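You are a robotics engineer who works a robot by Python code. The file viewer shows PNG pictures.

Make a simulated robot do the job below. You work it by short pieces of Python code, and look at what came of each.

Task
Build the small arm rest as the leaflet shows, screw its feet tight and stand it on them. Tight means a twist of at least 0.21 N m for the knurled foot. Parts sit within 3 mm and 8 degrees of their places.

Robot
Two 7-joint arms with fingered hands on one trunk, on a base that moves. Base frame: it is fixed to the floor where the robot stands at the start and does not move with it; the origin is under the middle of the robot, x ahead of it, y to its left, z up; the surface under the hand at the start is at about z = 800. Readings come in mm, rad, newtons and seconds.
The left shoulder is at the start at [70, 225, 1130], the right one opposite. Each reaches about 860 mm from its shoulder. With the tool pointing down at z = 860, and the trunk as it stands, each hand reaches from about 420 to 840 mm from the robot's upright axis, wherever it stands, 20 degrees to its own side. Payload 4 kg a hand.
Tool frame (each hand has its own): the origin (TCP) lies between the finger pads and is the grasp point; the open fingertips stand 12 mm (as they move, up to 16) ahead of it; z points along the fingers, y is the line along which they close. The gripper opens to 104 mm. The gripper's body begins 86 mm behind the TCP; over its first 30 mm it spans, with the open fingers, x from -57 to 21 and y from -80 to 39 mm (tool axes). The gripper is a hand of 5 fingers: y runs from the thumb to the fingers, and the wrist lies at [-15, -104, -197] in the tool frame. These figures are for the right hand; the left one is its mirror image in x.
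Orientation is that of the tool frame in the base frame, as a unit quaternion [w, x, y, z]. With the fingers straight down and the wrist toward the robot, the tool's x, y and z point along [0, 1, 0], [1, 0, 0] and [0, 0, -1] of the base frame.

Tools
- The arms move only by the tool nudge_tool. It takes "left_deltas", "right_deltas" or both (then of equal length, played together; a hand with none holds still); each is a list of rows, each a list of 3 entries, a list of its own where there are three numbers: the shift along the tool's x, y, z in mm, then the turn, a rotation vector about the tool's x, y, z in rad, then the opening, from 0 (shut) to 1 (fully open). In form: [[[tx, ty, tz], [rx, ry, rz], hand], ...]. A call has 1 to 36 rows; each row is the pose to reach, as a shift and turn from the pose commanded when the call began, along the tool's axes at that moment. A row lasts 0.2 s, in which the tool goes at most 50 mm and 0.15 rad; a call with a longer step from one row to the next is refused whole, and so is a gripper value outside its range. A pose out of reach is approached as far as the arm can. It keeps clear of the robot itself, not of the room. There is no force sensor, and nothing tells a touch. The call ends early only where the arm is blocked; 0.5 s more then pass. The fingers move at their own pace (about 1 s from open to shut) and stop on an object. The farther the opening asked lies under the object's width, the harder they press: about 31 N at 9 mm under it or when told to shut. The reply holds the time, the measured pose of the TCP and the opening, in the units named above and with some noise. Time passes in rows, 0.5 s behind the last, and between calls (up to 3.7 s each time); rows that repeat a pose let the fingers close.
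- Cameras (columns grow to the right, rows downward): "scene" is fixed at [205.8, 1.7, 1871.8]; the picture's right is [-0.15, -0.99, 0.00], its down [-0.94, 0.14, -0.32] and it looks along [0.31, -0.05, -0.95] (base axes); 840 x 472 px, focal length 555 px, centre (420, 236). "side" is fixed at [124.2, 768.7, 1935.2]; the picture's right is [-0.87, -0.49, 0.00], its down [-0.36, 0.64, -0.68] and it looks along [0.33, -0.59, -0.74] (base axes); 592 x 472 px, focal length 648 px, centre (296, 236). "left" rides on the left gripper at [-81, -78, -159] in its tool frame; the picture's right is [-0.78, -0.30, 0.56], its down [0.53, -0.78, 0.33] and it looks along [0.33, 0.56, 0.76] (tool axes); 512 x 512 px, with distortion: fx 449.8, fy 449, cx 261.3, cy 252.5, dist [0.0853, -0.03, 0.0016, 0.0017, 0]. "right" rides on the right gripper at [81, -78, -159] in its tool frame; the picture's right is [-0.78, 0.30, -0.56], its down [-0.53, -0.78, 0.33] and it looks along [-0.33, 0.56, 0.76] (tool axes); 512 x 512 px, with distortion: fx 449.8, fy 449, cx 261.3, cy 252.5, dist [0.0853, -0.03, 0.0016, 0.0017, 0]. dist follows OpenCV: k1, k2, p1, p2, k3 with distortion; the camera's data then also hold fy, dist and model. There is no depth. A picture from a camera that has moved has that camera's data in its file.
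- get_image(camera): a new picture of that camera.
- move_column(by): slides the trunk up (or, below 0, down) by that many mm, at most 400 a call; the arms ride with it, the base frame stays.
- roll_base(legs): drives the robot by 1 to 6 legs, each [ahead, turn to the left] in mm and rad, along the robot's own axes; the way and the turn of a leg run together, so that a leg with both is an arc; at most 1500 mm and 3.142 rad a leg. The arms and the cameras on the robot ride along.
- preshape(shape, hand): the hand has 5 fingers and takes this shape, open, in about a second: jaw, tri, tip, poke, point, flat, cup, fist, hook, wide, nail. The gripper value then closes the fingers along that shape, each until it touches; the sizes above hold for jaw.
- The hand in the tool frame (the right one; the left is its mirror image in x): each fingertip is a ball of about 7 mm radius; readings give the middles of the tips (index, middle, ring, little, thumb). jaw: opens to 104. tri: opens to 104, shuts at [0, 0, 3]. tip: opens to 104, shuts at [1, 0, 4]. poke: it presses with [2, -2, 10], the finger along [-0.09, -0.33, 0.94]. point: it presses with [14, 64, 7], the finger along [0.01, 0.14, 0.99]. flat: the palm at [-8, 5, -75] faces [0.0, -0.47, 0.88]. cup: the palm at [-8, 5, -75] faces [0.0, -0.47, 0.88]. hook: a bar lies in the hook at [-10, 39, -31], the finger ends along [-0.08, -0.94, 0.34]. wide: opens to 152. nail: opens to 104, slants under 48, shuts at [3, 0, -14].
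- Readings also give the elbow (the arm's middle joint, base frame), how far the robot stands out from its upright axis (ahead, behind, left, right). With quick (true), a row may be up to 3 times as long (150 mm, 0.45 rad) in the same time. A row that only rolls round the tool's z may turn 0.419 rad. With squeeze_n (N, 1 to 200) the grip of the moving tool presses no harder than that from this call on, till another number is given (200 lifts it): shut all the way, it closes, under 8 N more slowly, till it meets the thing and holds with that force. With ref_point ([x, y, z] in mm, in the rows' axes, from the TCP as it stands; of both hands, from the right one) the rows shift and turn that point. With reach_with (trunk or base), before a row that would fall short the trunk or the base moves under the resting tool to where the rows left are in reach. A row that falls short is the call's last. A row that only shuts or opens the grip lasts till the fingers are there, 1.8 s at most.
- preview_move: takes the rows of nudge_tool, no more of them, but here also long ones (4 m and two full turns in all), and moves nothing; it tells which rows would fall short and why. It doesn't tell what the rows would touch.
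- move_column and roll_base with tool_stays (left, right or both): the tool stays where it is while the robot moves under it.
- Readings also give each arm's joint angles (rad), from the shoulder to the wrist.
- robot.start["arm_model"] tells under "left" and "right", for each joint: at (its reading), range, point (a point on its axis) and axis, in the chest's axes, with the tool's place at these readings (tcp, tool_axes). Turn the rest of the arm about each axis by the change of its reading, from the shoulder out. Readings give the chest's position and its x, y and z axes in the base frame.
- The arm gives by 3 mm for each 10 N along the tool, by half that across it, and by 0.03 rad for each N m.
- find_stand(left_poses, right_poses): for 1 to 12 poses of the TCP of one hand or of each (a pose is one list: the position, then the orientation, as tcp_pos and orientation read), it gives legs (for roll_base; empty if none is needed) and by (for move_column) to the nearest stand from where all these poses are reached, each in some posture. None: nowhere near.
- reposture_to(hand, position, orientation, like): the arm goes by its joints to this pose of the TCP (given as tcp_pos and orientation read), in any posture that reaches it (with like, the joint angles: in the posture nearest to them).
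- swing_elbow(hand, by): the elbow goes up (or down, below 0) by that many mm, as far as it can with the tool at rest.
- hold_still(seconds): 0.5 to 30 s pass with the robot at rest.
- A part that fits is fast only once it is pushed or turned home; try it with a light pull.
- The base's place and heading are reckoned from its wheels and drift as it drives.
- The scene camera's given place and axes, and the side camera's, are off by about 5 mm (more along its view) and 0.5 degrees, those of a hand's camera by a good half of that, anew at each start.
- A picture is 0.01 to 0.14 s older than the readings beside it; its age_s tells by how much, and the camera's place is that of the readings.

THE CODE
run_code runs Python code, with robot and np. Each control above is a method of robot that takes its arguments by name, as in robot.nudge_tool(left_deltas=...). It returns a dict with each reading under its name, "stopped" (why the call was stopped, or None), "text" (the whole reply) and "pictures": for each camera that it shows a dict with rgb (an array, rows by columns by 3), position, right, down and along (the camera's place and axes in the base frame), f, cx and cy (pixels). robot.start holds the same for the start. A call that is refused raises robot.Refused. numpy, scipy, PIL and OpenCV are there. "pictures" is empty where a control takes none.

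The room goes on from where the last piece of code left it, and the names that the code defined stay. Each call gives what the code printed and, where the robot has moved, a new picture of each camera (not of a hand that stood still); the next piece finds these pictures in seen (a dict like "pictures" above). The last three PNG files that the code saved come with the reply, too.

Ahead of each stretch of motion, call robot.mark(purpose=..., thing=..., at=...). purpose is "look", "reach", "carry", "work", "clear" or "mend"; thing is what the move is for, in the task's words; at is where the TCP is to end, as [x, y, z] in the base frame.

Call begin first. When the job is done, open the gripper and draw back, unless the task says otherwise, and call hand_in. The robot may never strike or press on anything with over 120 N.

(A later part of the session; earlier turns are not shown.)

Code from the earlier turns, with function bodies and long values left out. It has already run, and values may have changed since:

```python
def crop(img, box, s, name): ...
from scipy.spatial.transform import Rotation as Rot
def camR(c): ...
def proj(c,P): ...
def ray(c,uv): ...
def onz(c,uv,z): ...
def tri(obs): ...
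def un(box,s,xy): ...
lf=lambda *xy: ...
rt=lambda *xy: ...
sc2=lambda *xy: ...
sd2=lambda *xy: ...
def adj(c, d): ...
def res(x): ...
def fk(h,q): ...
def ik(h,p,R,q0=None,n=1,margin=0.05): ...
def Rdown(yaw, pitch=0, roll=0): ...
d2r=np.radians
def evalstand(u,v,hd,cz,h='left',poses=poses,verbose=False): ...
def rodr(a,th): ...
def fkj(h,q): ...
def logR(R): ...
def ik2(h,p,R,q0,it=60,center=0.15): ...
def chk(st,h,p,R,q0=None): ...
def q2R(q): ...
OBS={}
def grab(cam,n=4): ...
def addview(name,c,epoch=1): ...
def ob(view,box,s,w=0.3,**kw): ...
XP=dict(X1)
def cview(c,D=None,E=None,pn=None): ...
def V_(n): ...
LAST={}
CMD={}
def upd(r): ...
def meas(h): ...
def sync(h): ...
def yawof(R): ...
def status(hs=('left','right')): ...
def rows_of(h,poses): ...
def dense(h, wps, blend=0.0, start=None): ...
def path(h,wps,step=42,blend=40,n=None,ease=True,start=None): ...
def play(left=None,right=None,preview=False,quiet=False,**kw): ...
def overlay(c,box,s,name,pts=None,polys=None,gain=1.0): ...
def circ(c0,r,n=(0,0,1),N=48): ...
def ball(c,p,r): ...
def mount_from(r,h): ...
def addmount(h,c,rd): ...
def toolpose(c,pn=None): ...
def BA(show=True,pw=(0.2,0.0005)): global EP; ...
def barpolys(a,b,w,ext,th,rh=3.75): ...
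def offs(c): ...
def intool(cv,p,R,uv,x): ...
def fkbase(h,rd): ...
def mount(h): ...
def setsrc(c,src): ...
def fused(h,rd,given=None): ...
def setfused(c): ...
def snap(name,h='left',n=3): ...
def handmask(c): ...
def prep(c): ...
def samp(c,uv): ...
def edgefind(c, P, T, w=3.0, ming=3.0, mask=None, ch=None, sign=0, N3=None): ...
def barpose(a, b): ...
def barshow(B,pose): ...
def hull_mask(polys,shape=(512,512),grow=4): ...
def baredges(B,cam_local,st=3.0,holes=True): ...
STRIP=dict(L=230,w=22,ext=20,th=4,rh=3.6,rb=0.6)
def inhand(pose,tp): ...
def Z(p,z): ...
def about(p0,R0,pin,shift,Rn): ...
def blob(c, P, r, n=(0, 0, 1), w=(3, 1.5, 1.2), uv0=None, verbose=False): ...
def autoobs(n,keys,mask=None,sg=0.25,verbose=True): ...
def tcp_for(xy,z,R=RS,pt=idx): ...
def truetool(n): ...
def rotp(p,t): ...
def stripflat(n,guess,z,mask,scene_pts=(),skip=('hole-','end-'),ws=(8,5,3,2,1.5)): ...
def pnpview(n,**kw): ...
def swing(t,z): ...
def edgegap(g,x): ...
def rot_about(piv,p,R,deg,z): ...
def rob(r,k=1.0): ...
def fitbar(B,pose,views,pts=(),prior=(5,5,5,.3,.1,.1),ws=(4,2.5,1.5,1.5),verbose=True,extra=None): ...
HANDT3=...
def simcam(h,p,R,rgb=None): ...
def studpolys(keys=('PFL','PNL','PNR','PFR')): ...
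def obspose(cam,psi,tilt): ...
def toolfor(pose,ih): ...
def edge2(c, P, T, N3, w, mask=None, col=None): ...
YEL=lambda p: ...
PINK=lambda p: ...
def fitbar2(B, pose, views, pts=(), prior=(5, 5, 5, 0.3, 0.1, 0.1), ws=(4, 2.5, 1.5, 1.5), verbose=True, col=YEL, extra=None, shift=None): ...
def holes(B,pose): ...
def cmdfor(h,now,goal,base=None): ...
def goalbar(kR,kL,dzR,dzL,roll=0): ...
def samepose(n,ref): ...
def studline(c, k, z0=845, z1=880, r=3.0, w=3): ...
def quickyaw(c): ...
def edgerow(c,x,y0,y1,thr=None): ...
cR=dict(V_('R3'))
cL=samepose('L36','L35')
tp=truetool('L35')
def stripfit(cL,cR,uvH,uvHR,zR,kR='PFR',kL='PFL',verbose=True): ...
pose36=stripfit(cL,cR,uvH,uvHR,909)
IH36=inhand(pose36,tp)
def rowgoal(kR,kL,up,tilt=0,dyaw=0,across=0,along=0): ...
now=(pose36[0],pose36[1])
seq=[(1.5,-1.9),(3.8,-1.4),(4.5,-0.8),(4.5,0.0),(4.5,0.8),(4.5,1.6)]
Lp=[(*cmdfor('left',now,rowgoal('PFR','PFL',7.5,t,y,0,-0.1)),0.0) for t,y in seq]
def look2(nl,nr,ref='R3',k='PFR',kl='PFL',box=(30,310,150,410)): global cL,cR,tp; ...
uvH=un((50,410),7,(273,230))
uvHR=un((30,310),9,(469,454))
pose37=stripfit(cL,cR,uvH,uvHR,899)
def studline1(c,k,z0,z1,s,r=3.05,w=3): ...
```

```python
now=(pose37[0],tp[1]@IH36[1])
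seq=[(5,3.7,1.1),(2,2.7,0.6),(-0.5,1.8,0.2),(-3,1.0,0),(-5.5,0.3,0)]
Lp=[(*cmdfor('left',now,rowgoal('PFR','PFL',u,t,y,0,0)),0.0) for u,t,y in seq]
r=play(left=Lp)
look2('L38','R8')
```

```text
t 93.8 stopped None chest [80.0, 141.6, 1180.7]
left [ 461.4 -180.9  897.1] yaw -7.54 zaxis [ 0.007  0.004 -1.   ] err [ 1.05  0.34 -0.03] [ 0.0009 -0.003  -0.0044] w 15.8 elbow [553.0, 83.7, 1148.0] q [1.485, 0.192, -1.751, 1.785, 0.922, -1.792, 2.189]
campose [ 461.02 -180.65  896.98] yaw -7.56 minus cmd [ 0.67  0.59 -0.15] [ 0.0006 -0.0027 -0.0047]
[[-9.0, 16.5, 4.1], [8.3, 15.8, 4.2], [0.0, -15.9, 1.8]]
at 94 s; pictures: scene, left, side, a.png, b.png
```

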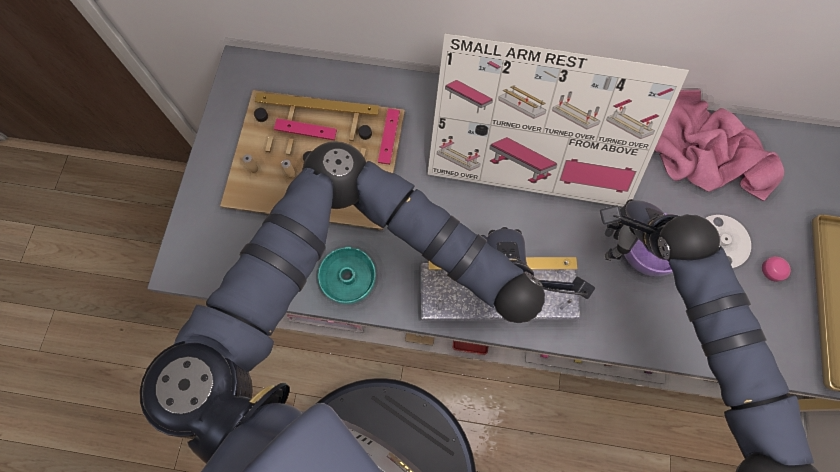

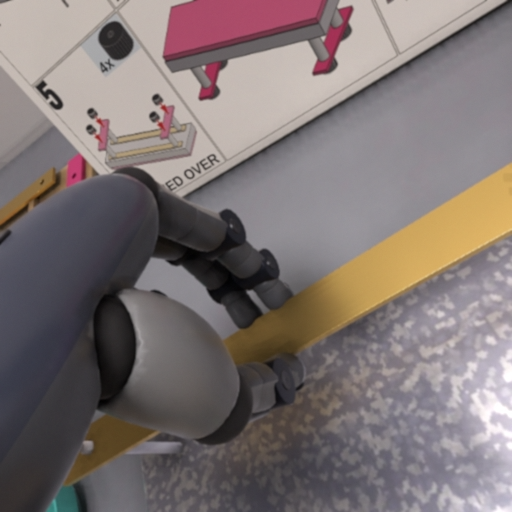

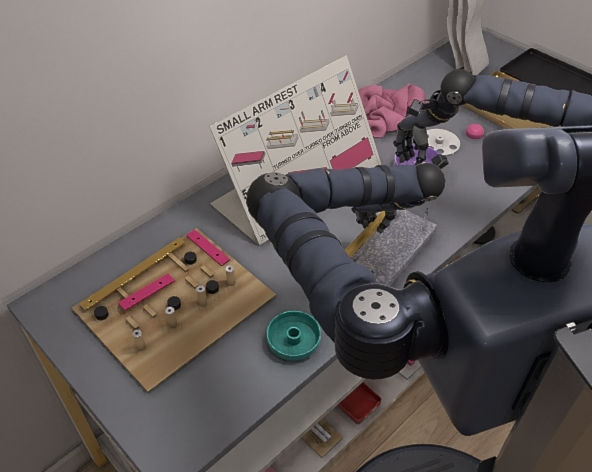

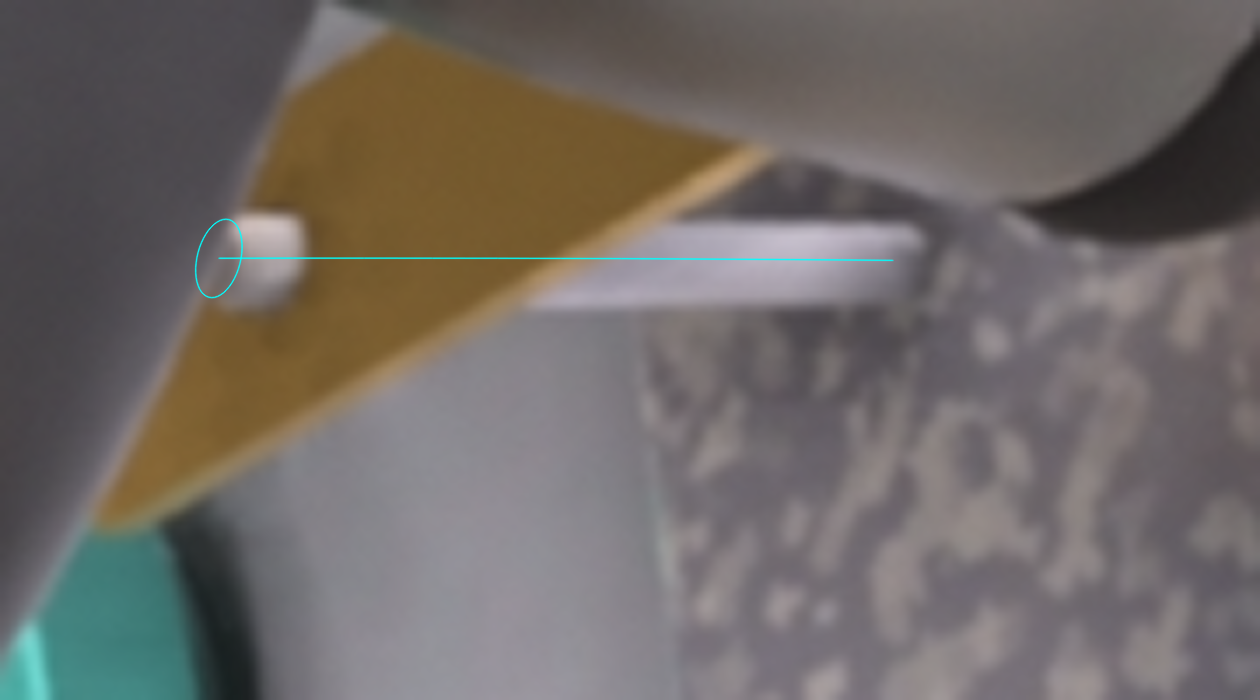

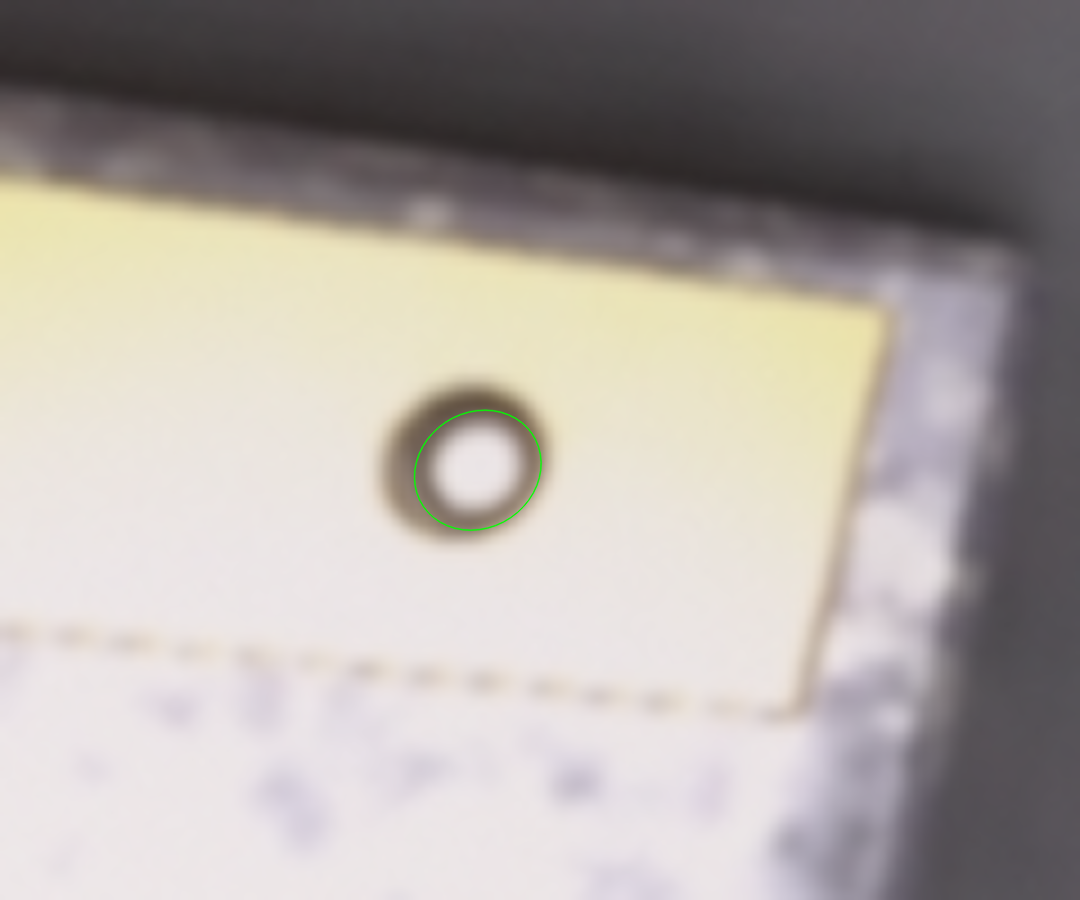

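```python
p,R=CMD['left']
robot.mark(purpose='carry',thing='long strip',at=[461,-181,844])
r=play(left=[(Z(p,z),R,0.0) for z in(888,872,858,848,844.5)]+[(Z(p,844.5),R,0.36)])
print(np.array(LAST['left_fingertips'])[[0,1,4]].tolist())
c=snap('L39');c2=snap('R9','right')
overlay(V_('L39'),(0,0,512,512),2,'a.png');overlay(samepose('R9','R3'),(30,310,150,410),9,'b.png',polys=[circ(XP['PFR_top'],3)])
```

```text
t 96.3 stopped None chest [79.3, 142.4, 1180.3]
left [ 460.1 -181.7  844.3] yaw -7.54 zaxis [ 0.006  0.002 -1.   ] err [-0.25 -0.46 -0.2 ] [-0.0005 -0.0015 -0.0044] w 36.9 elbow [548.1, 79.0, 1121.9] q [1.401, 0.173, -1.824, 1.724, 0.838, -1.721, 2.218]
[[-8.8, 25.8, 4.1], [9.5, 24.8, 4.5], [0.2, -26.6, 2.6]]
at 96 s; pictures: scene, left, side, a.png, b.png
```

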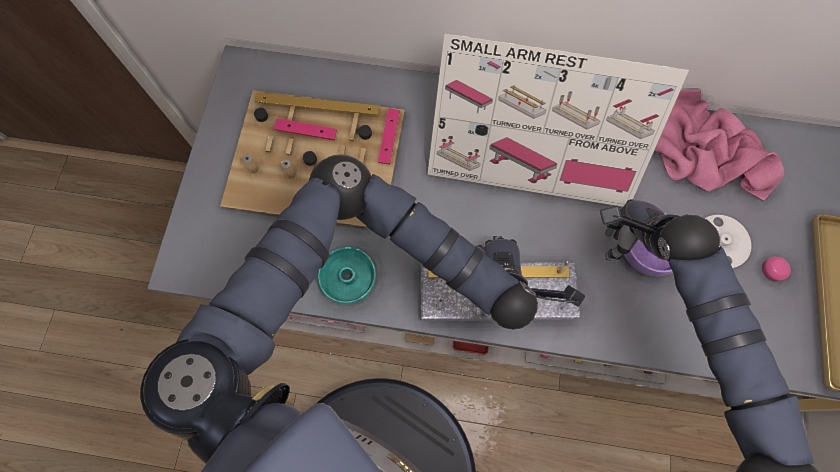

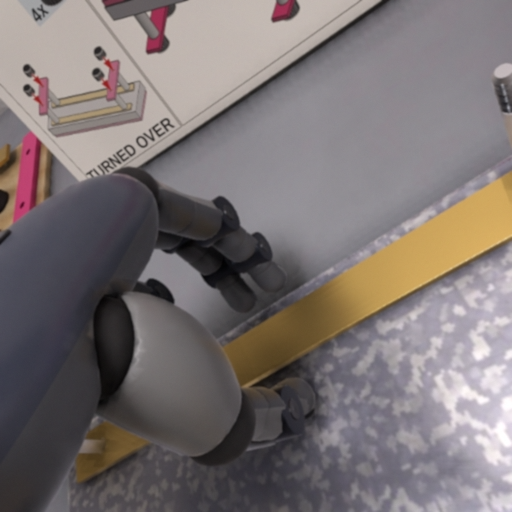

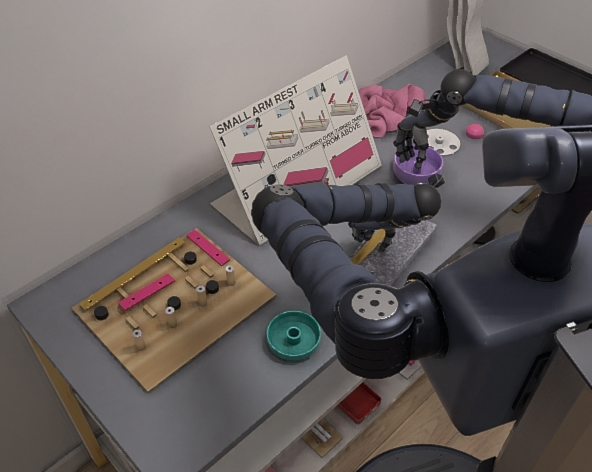

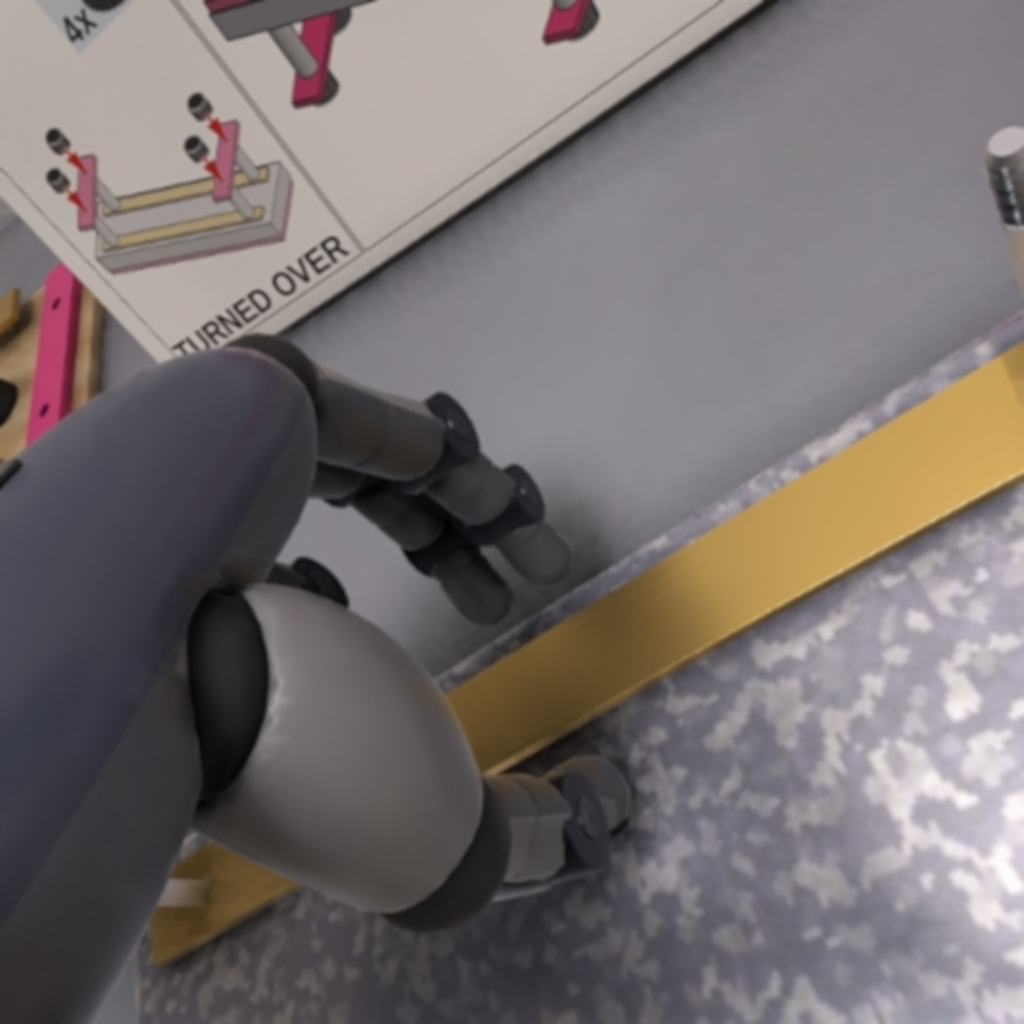

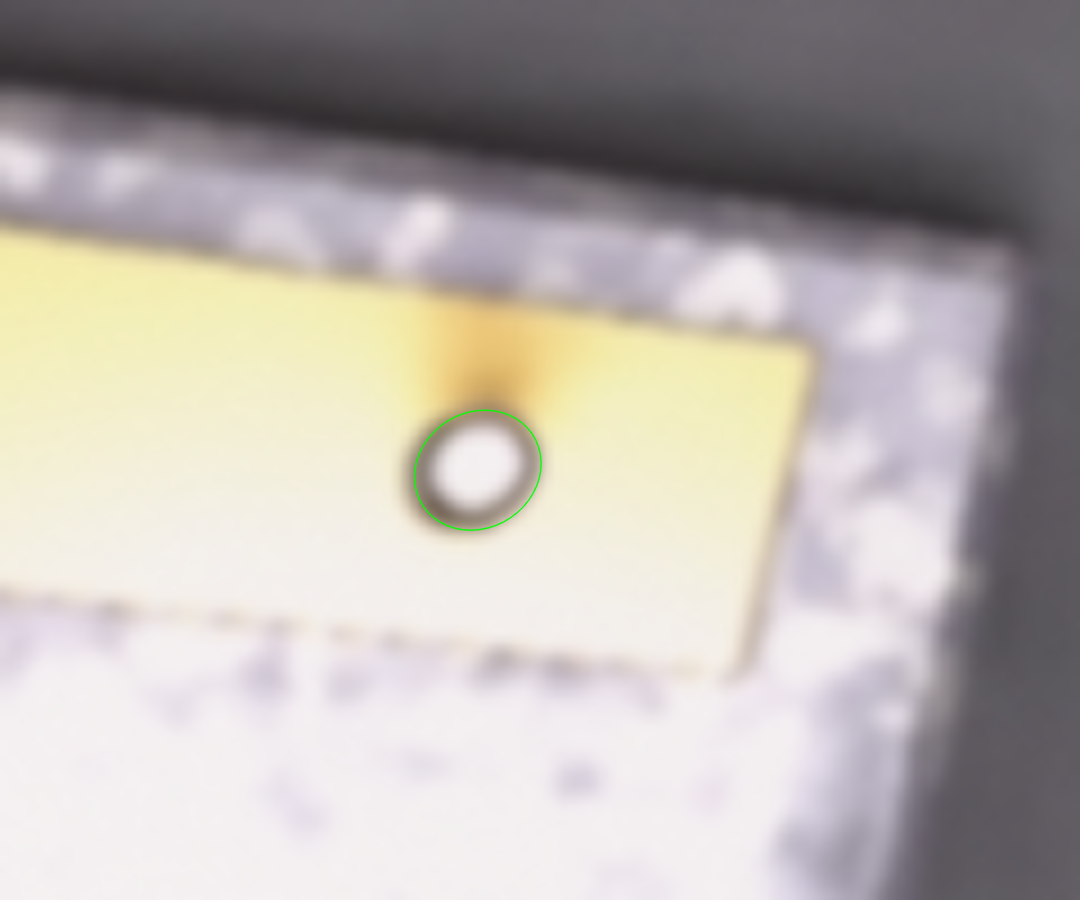

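```python
sc=addview('scene39',grab('scene',4),0)
poseB=barpose(XP['B_R'],XP['B_L'])
overlay(V_('scene39'),(230,80,420,200),6,'a.png',polys=barshow(STRIP,poseB)+[circ(XP[k],3.5) for k in('C_L','C_R','D_F','D_N','S1','S2','S3','S4')]+[circ(XP[k],14) for k in('F1','F2','F3','F4')])
overlay(V_('L39'),(462,40,512,140),10,'b.png',polys=[circ(XP['PFR_top'],2.2)])
```

```text
at 96 s; pictures: a.png, b.png
```

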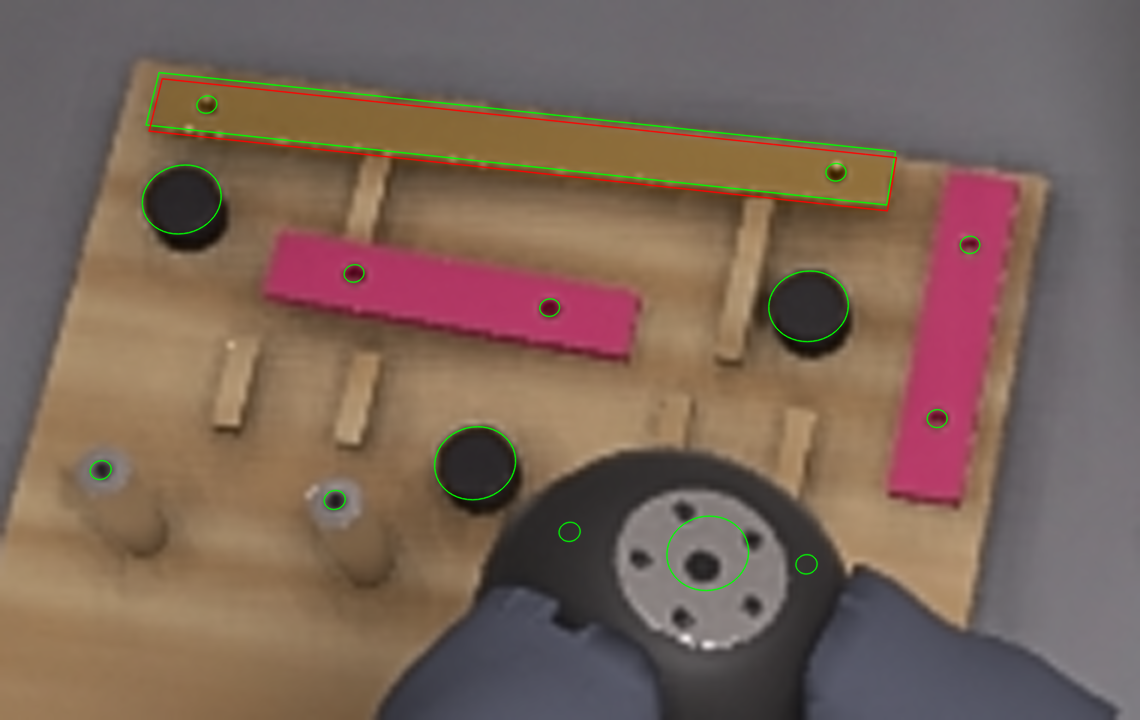

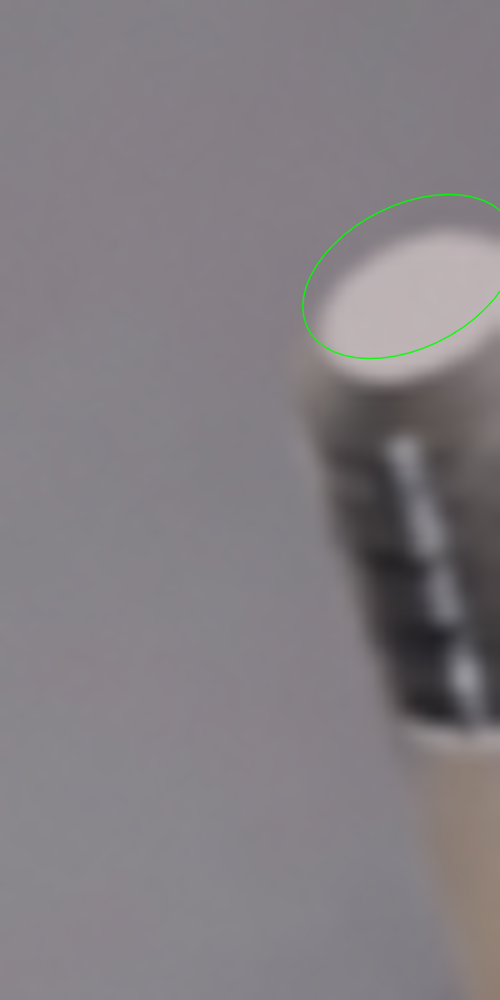

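```python
ob('L39',(462,40),10,0.4,PFR_top=(419,307))
p,R=CMD['left'];mB=(XP['B_L']+XP['B_R'])/2;dB=XP['B_L']-XP['B_R'];yB=-np.arctan2(dB[0],dB[1]);RB=Rdown(yB);print(mB,np.degrees(yB))
Lp=path('left',[(Z(p+[4,3,0],925),R,0.36),([790,75,925],RB,0.36),(Z(mB,880),RB,0.36),(Z(mB,842),RB,0.36)],step=48,blend=55)
pr2,Rr2=obspose(Z(XP['PNR_top']+[0,-1.5,0],1132),-25,16)
Rp=[(CMD['right'][0],CMD['right'][1],0.3)]*5+path('right',[(pr2,Rr2,0.3)],n=6)
print(len(Lp));play(left=Lp,right=Rp,preview=True)
for x in Lp:print(x[0].round())
```

```text
[888.94 141.34 819.47] -14.728399680761155
15
15 rows: every row is in reach
left fingertips at the last pose, as now bent (base frame): [[912.0, 124.0, 838.0], [916.0, 142.0, 838.0], [890.0, 166.0, 899.0], [891.0, 177.0, 905.0], [863.0, 147.0, 839.0]]
right fingertips at the last pose, as now bent (base frame): [[408.0, -352.0, 943.0], [401.0, -367.0, 941.0], [396.0, -383.0, 942.0], [392.0, -400.0, 951.0], [365.0, -340.0, 954.0]]
[ 462. -180.  870.]
[ 471. -173.  913.]
[ 506. -146.  925.]
[ 542. -118.  925.]
[579. -89. 925.]
[615. -61. 925.]
[652. -32. 925.]
[688.  -4. 925.]
[725.  24. 925.]
[761.  53. 924.]
[798.  80. 918.]
[834. 105. 905.]
[870. 129. 887.]
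[889. 141. 860.]
[889. 141. 842.]
at 96 s; pictures: scene, side
```

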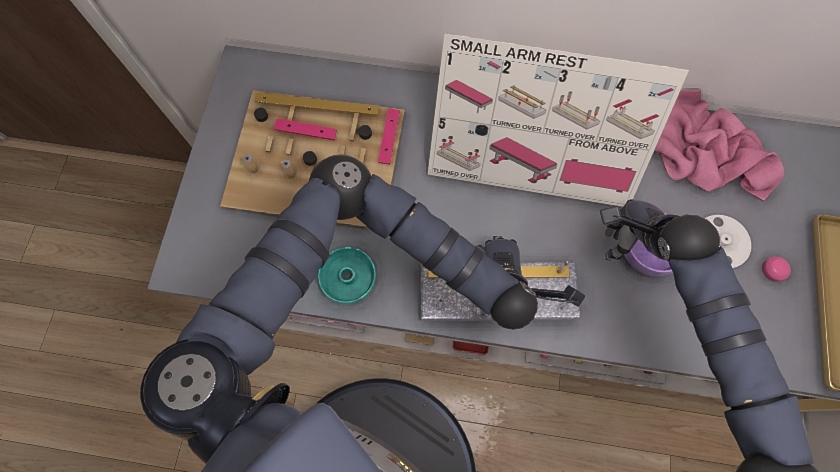

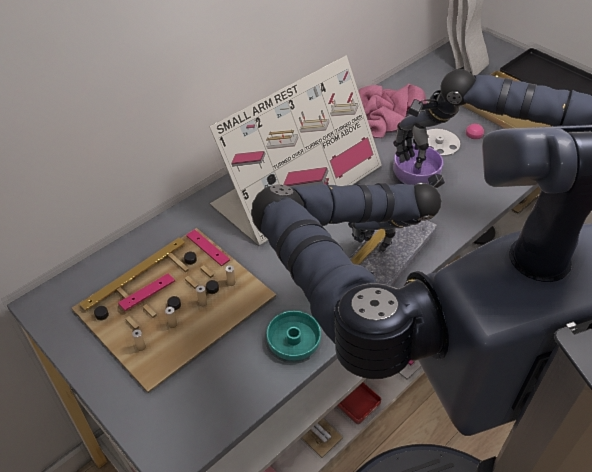

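```python
robot.mark(purpose='reach',thing='long strip',at=Z(mB,821).round().tolist())
r=play(left=Lp,right=Rp)
c=snap('L40');offs(c);c2=snap('R10','right');offs(c2)
sc=addview('scene40',grab('scene',4),0)
overlay(V_('L40'),(0,0,512,512),2,'a.png',polys=barshow(STRIP,poseB))
overlay(V_('R10'),(0,160,260,460),4,'b.png',polys=[circ(XP['PNR_top'],3),circ(XP['PFR_top'],3)])
```

```text
t 99.9 stopped None chest [79.1, 140.6, 1180.4]
left [889.2 140.  841.7] yaw -14.63 zaxis [-0.002 -0.004 -1.   ] err [ 0.26 -1.34 -0.3 ] [-0.004   0.0019  0.0017] w 36.2 elbow [588.7, 382.4, 1158.8] q [1.473, 1.143, -1.894, 1.281, 1.096, -0.686, 0.948]
right [ 388.1 -350.6  951. ] yaw -23.98 zaxis [-0.153  0.229 -0.961] err [ 0.97 -0.32  0.93] [ 0.0007 -0.0015 -0.0001] w 29.3 elbow [11.1, -402.9, 1177.6] q [1.552, 0.829, -1.599, 1.733, 1.407, -1.127, 0.702]
campose [888.81 139.18 841.3 ] yaw -14.60 minus cmd [-0.13 -2.15 -0.7 ] [-0.0031  0.0026  0.0023]
campose [ 386.71 -350.13  950.9 ] yaw -24.07 minus cmd [-0.42  0.15  0.83] [-0.0005 -0.     -0.0012]
at 100 s; pictures: scene, right, left, side, a.png, b.png
```

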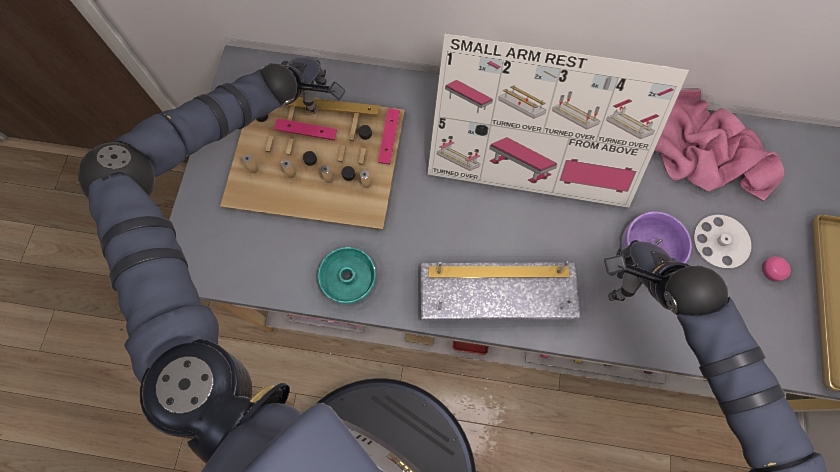

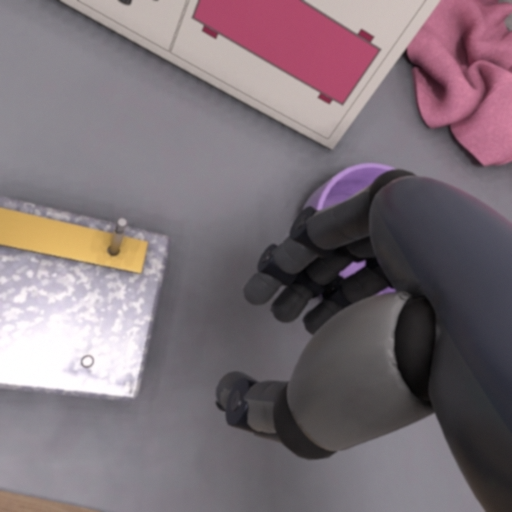

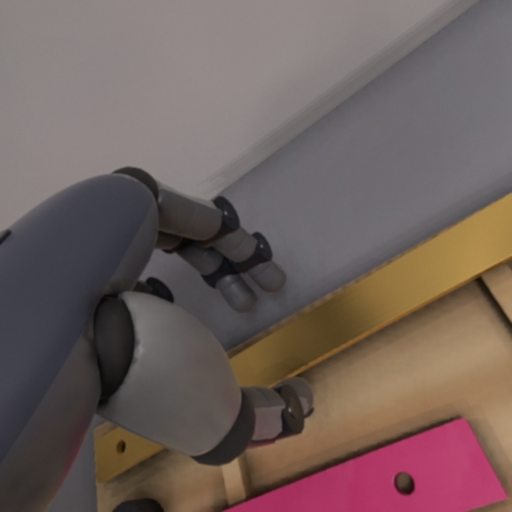

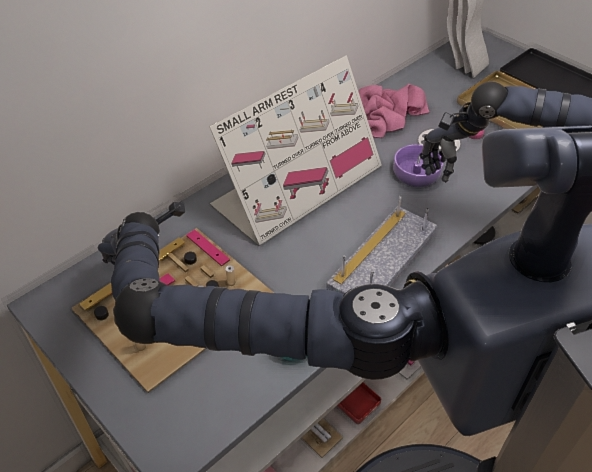

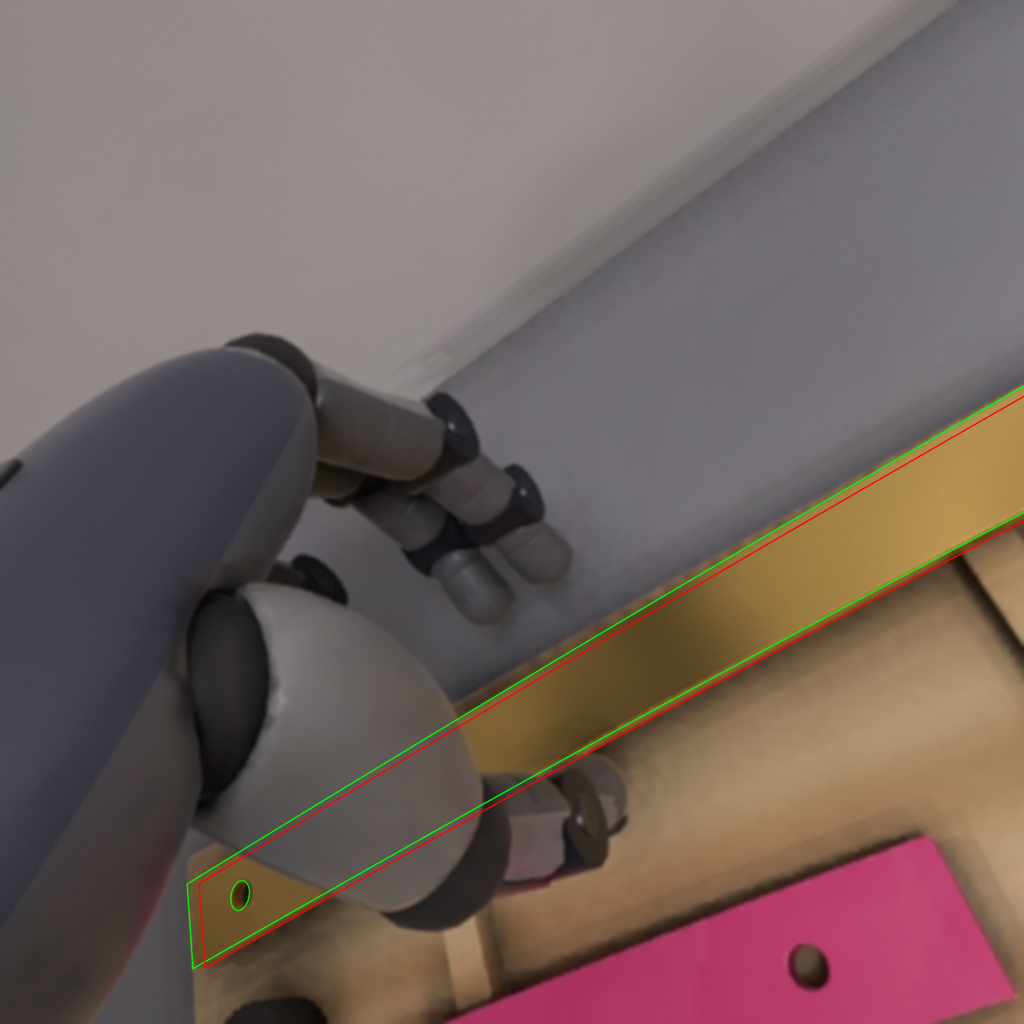

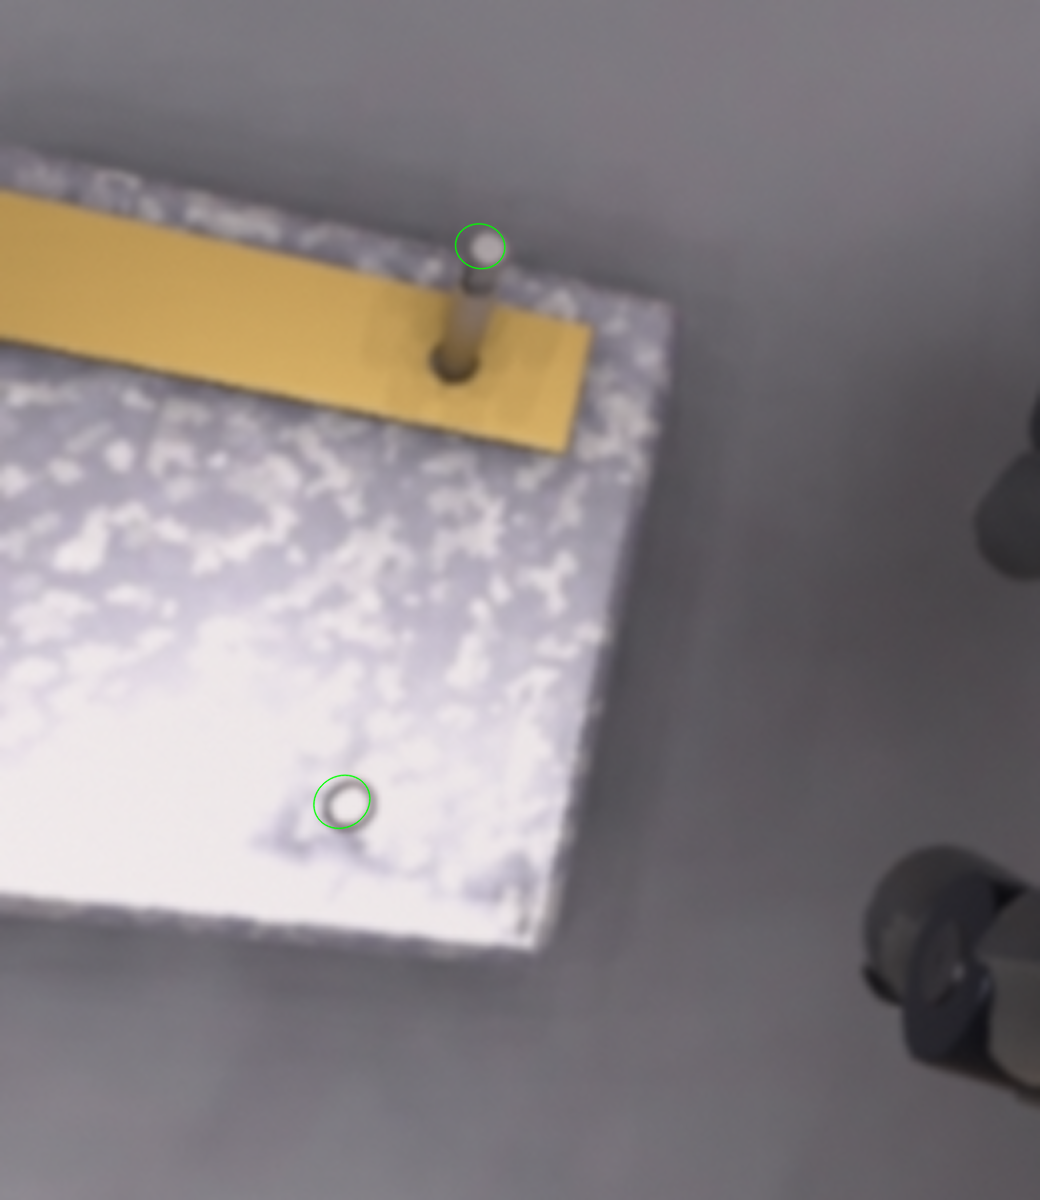

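```python
cR=V_('R10')
uv,q=blob(cR,XP['PNR_top'],3.0,uv0=un((0,160),4,(348,804)),w=(1.5,1.0,1.0),verbose=True);OBS['R10']['PNR_top']=(uv,0.2)
ob('R10',(0,160),4,0.3,PFR_top=(487,247))
autoobs('L40',['B_L','C_R'])
overlay(cR,(150,0,400,150),5,'a.png',pts={k:XP[k] for k in XP if k.startswith('LF')})
overlay(V_('L40'),(80,400,200,500),9,'b.png',polys=barshow(STRIP,poseB))
```

```text
r 2.97 q 0.10 n 32
L40 B_L [ 0.81 -0.29] 0.1 | L40 C_R [ 1.47 -0.33] 0.18 |
at 100 s; pictures: a.png, b.png
```

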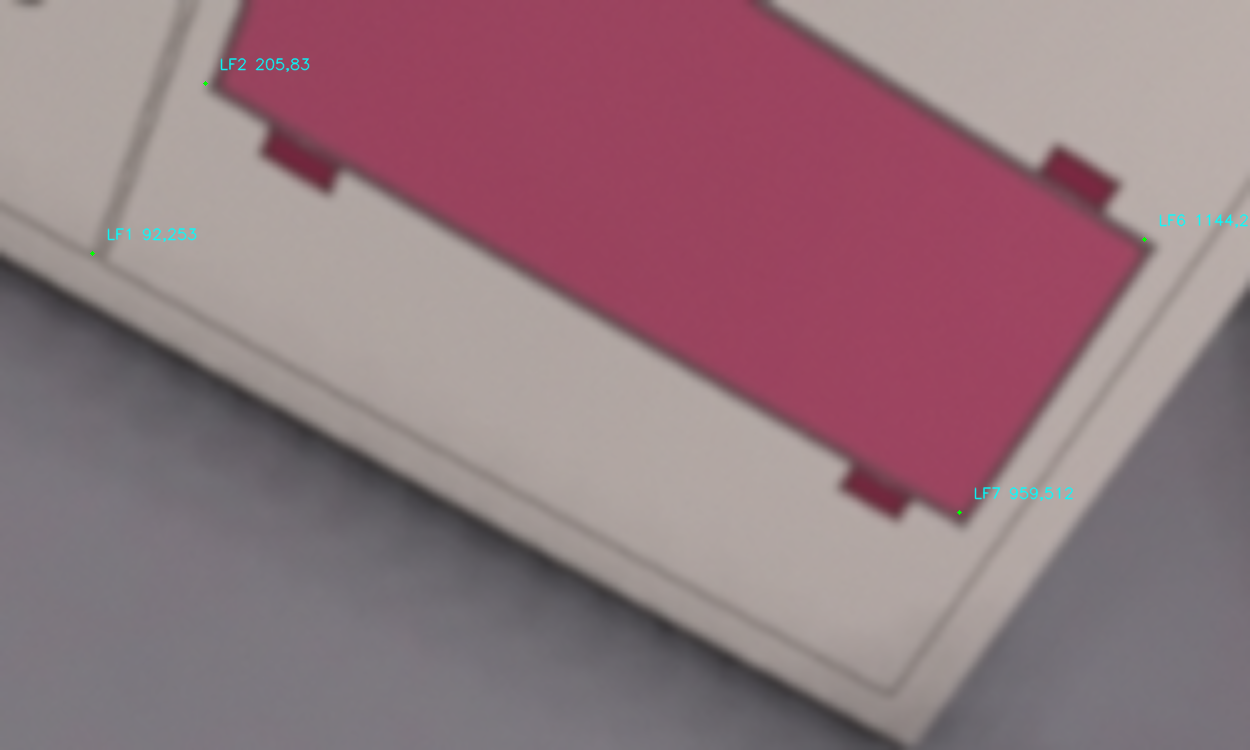

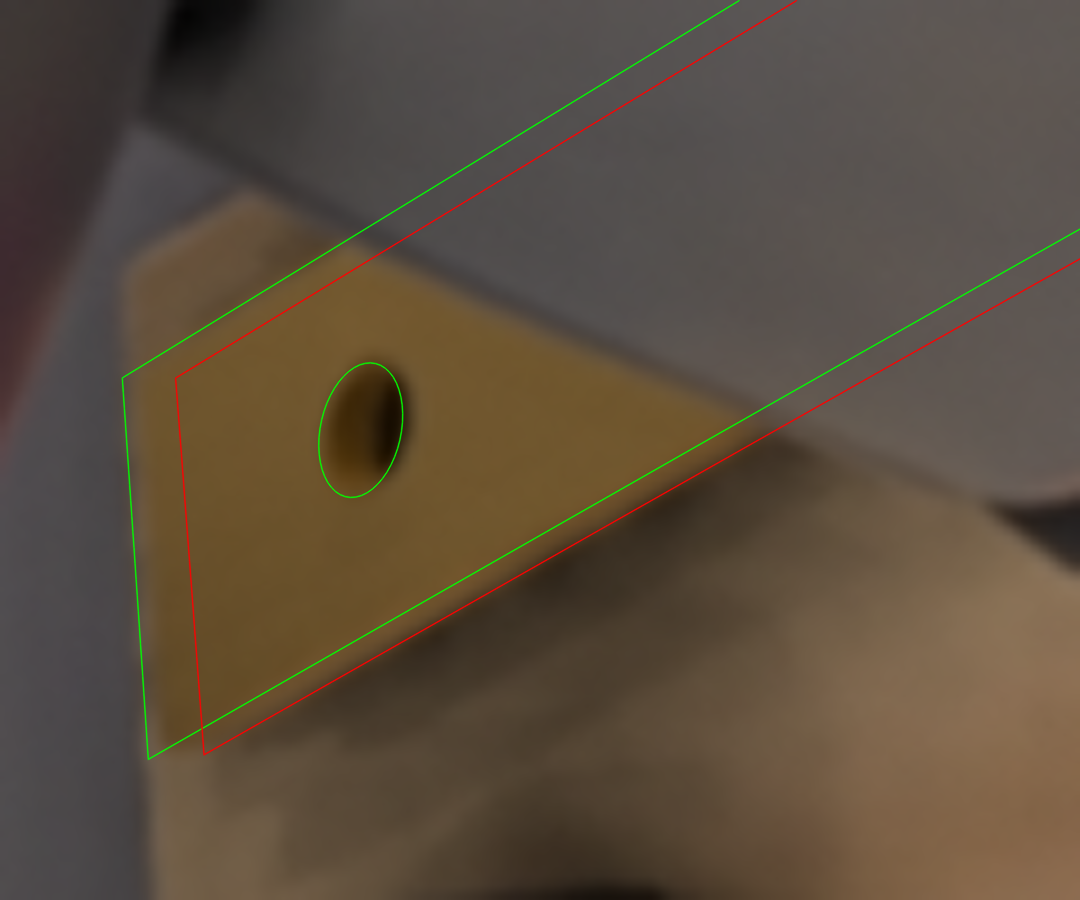

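```python
ob('R10',(150,0),5,0.4,LF1=(102,261),LF2=(208,86),LF6=(1155,246),LF7=(963,526))
BA(show=['P','B_','C_'],pw=(0.35,0.001))
tp=truetool('L40');mB=(XP['B_L']+XP['B_R'])/2;dB=XP['B_L']-XP['B_R'];yB=-np.arctan2(dB[0],dB[1]);RB=Rdown(yB)
pg,Rg=cmdfor('left',tp,(Z(mB,mB[2]+1.3),RB));print(mB,pg,tp[0])
robot.mark(purpose='reach',thing='long strip',at=pg.round().tolist())
r=play(left=[(pg+[0,0,7],Rg,0.33),(pg,Rg,0.30),(pg,Rg,0.0)],squeeze_n=14)
c=snap('L41');offs(c);print(np.array(LAST['left_fingertips'])[[0,1,4]].tolist())
poseB=barpose(XP['B_R'],XP['B_L']);inhand(poseB,truetool('L41'))
overlay(V_('L41'),(0,100,512,512),2.5,'a.png',polys=barshow(STRIP,poseB))
```

```text
tip L2 [1.71 1.62]
  tip L2 [ 0.19 -0.32]
  tip L3 [ 1.13 -1.37]
  tip L3 [-0.02  3.69]
cost 72.3 n 331 EP [ 0.12 -0.63] 0.5407094143934643
scene [-5.36 -2.29  7.81] [ 0.01 -0.06 -0.07] +- [2.44 2.43 1.34] [0.13 0.12 0.1 ]
side [0.01 0.14 9.41] [ 0.27 -0.01  0.08] +- [2.84 2.93 1.76] [0.12 0.12 0.1 ]
left [ 0.15 -1.02  2.02] [-0.06 -0.15  0.04] +- [0.53 0.48 0.77] [0.06 0.06 0.05]
right [-3.28 -0.38 -1.03] [ 0.28  0.08 -0.13] +- [0.86 0.8  1.01] [0.12 0.12 0.11]
B_L [918.68 252.53 818.39] +- [0.49 0.55 0.95]
B_R [860.1   30.08 818.38] +- [0.52 0.52 0.95]
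C_L [841.21 203.57 820.43] +- [0.49 0.5  0.92]
C_R [821.41 136.65 814.85] +- [0.43 0.48 0.92]
PFL_b [476.66 -64.29 830.5 ] +- [2.56 2.76 4.57]
PFL_top [477.25 -64.09 898.67] +- [0.49 0.52 0.89]
PFR_top [ 446.78 -292.06  898.7 ] +- [0.51 0.51 0.9 ]
PNL_b [406.4  -55.44 830.51] +- [2.36 2.69 4.57]
PNL_top [407.81 -54.8  898.67] +- [0.51 0.54 0.89]
PNR_b [ 376.88 -283.32  830.51] +- [2.4  3.24 4.57]
PNR_top [ 377.31 -282.79  898.69] +- [0.52 0.55 0.89]
[889.39 141.31 818.39] [889.41 143.16 820.43] [888.92 139.48 841.26]
t 102.4 stopped None chest [79.3, 140.7, 1180.4]
left [889.7 143.4 819.6] yaw -14.95 zaxis [-0.001  0.004 -1.   ] err [ 0.29  0.24 -0.83] [ 0.0014  0.0035 -0.0013] w 17.3 elbow [591.6, 376.3, 1150.8] q [1.426, 1.122, -1.897, 1.246, 1.08, -0.642, 0.958]
campose [889.08 141.69 819.57] yaw -15.10 minus cmd [-0.33 -1.47 -0.86] [ 0.0026  0.0034 -0.0039]
[[-8.9, 14.5, 4.4], [9.6, 15.5, 4.1], [-1.3, -17.3, 2.2]]
in hand [-0.29  0.4   1.18] deg [-0.13 -0.3  -0.35]
at 102 s; pictures: scene, left, side, a.png
```

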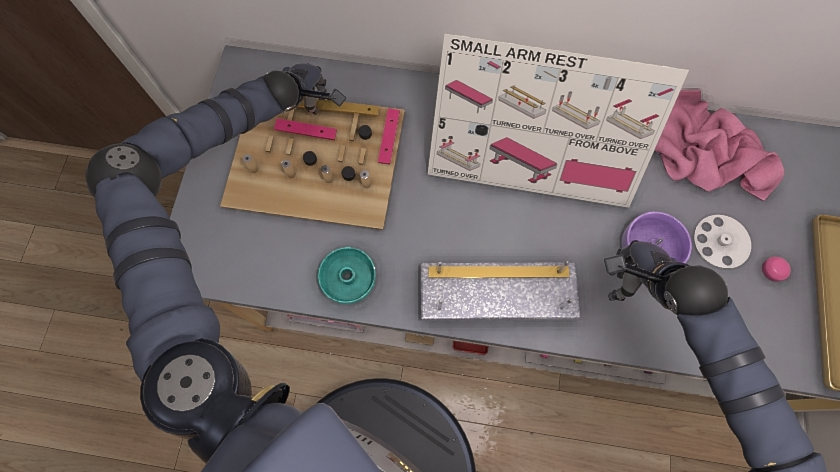

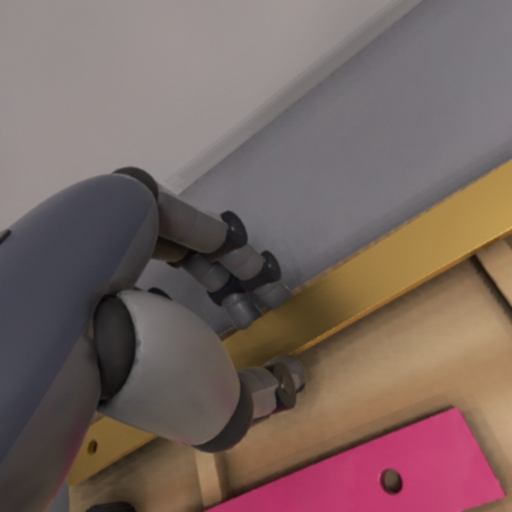

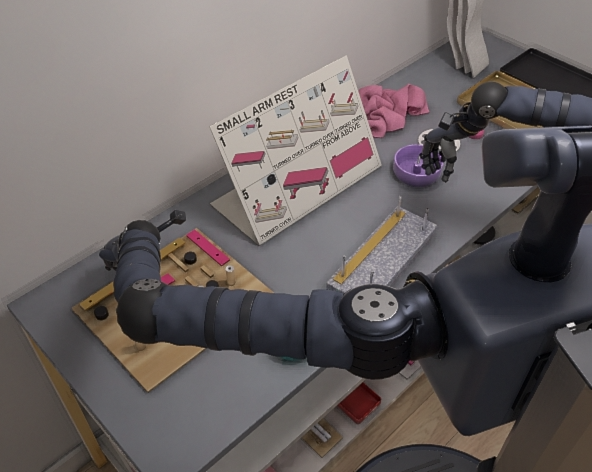

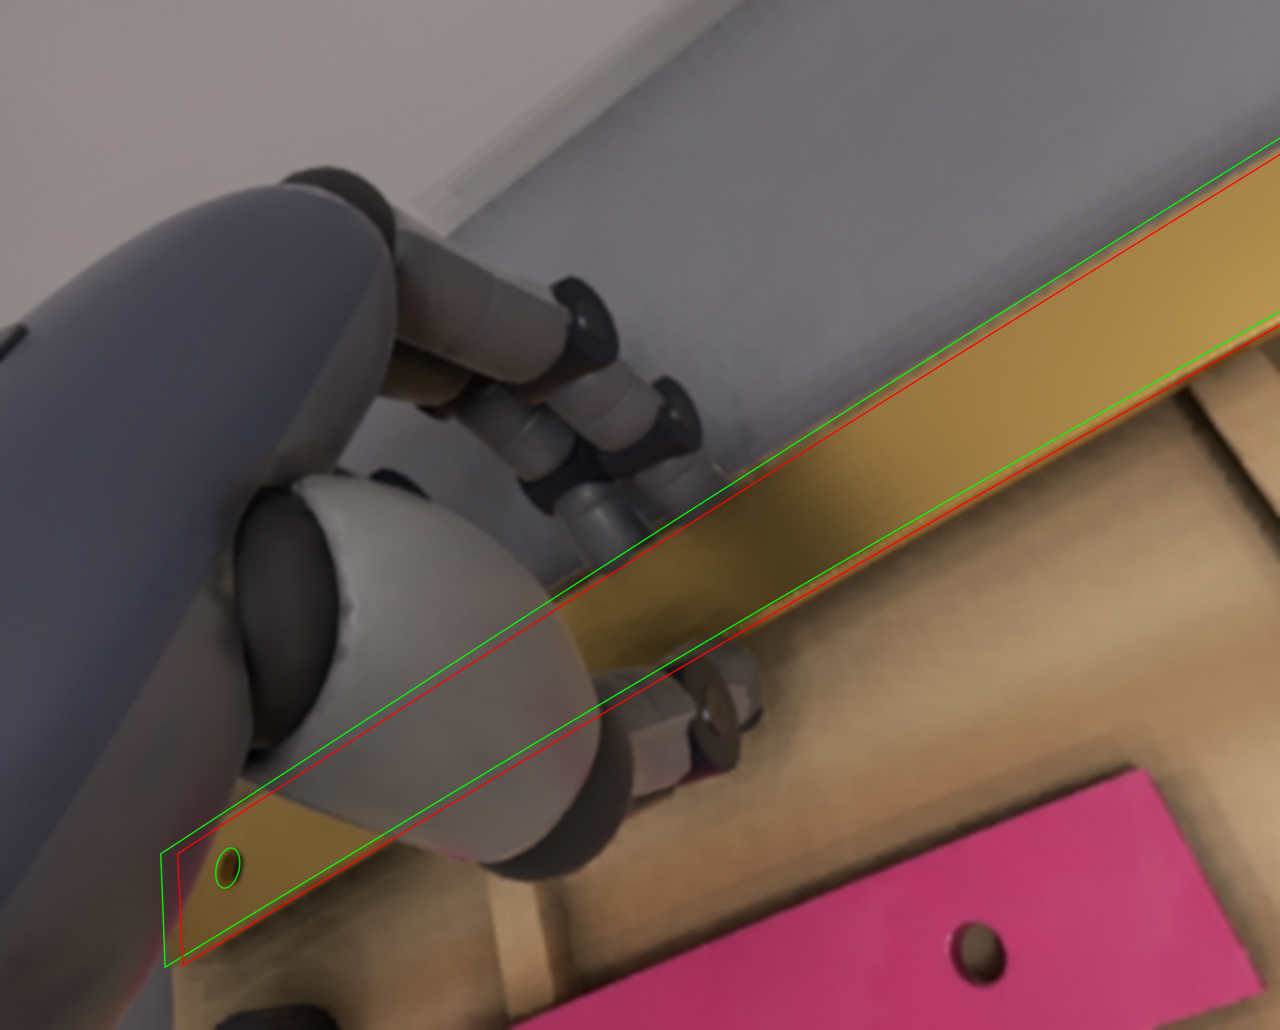

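```python
IHB=(np.array([-0.3,0.2,1.2]),np.eye(3))
hov=rowgoal('PNR','PNL',22,0,0,14,0);pl,Rl=toolfor(hov,IHB);print(pl,yawof(Rl))
p,R=CMD['left']
Lp=path('left',[(Z(p,885),R,0.0),([715,100,925],R,0.0),([500,-100,930],Rl,0.0),(pl,Rl,0.0)],step=42,blend=60)
print(len(Lp),[x[0].round().tolist() for x in Lp]);r=play(left=Lp,preview=True)
if 'every row' in r['text']:
    robot.mark(purpose='carry',thing='long strip',at=pl.round().tolist())
    r=play(left=Lp)
    c=snap('L42');offs(c);c2=snap('R11','right');print(np.array(LAST['left_fingertips'])[[0,1,4]].tolist())
    cL=V_('L42');cR=samepose('R11','R10');tp=truetool('L42')
    overlay(cL,(50,410,230,510),7,'a.png',polys=studpolys(('PNL',))[:2],gain=1.4)
    overlay(cR,(30,290,150,390),9,'b.png',polys=[circ(XP['PNR_top'],3)])
```

```text
[ 406.28 -170.33  921.88] -7.619238220638978
17 [[889.0, 143.0, 843.0], [877.0, 140.0, 880.0], [841.0, 131.0, 896.0], [802.0, 122.0, 905.0], [763.0, 112.0, 914.0], [726.0, 97.0, 921.0], [691.0, 76.0, 925.0], [660.0, 49.0, 926.0], [630.0, 21.0, 927.0], [600.0, -7.0, 928.0], [570.0, -35.0, 928.0], [540.0, -63.0, 929.0], [510.0, -90.0, 929.0], [478.0, -116.0, 928.0], [446.0, -141.0, 925.0], [419.0, -161.0, 923.0], [406.0, -170.0, 922.0]]
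17 rows: every row is in reach
left fingertips at the last pose, as now bent (base frame): [[419.0, -182.0, 918.0], [422.0, -164.0, 918.0], [402.0, -145.0, 985.0], [404.0, -134.0, 990.0], [389.0, -170.0, 920.0]]
t 106.3 stopped None chest [79.0, 140.6, 1180.4]
left [ 406.1 -172.   922.5] yaw -7.87 zaxis [-0.001  0.002 -1.   ] err [-0.18 -1.67  0.62] [ 0.0016  0.0013 -0.0043] w 15.6 elbow [534.6, 50.5, 1199.5] q [1.637, 0.084, -1.82, 1.871, 1.117, -1.789, 2.375]
campose [ 405.67 -172.18  922.52] yaw -7.85 minus cmd [-0.61 -1.85  0.64] [ 0.0005  0.0012 -0.0041]
[[-8.9, 14.5, 4.4], [7.8, 14.4, 4.1], [-0.8, -17.5, 2.2]]
at 106 s; pictures: scene, left, side, a.png, b.png
```

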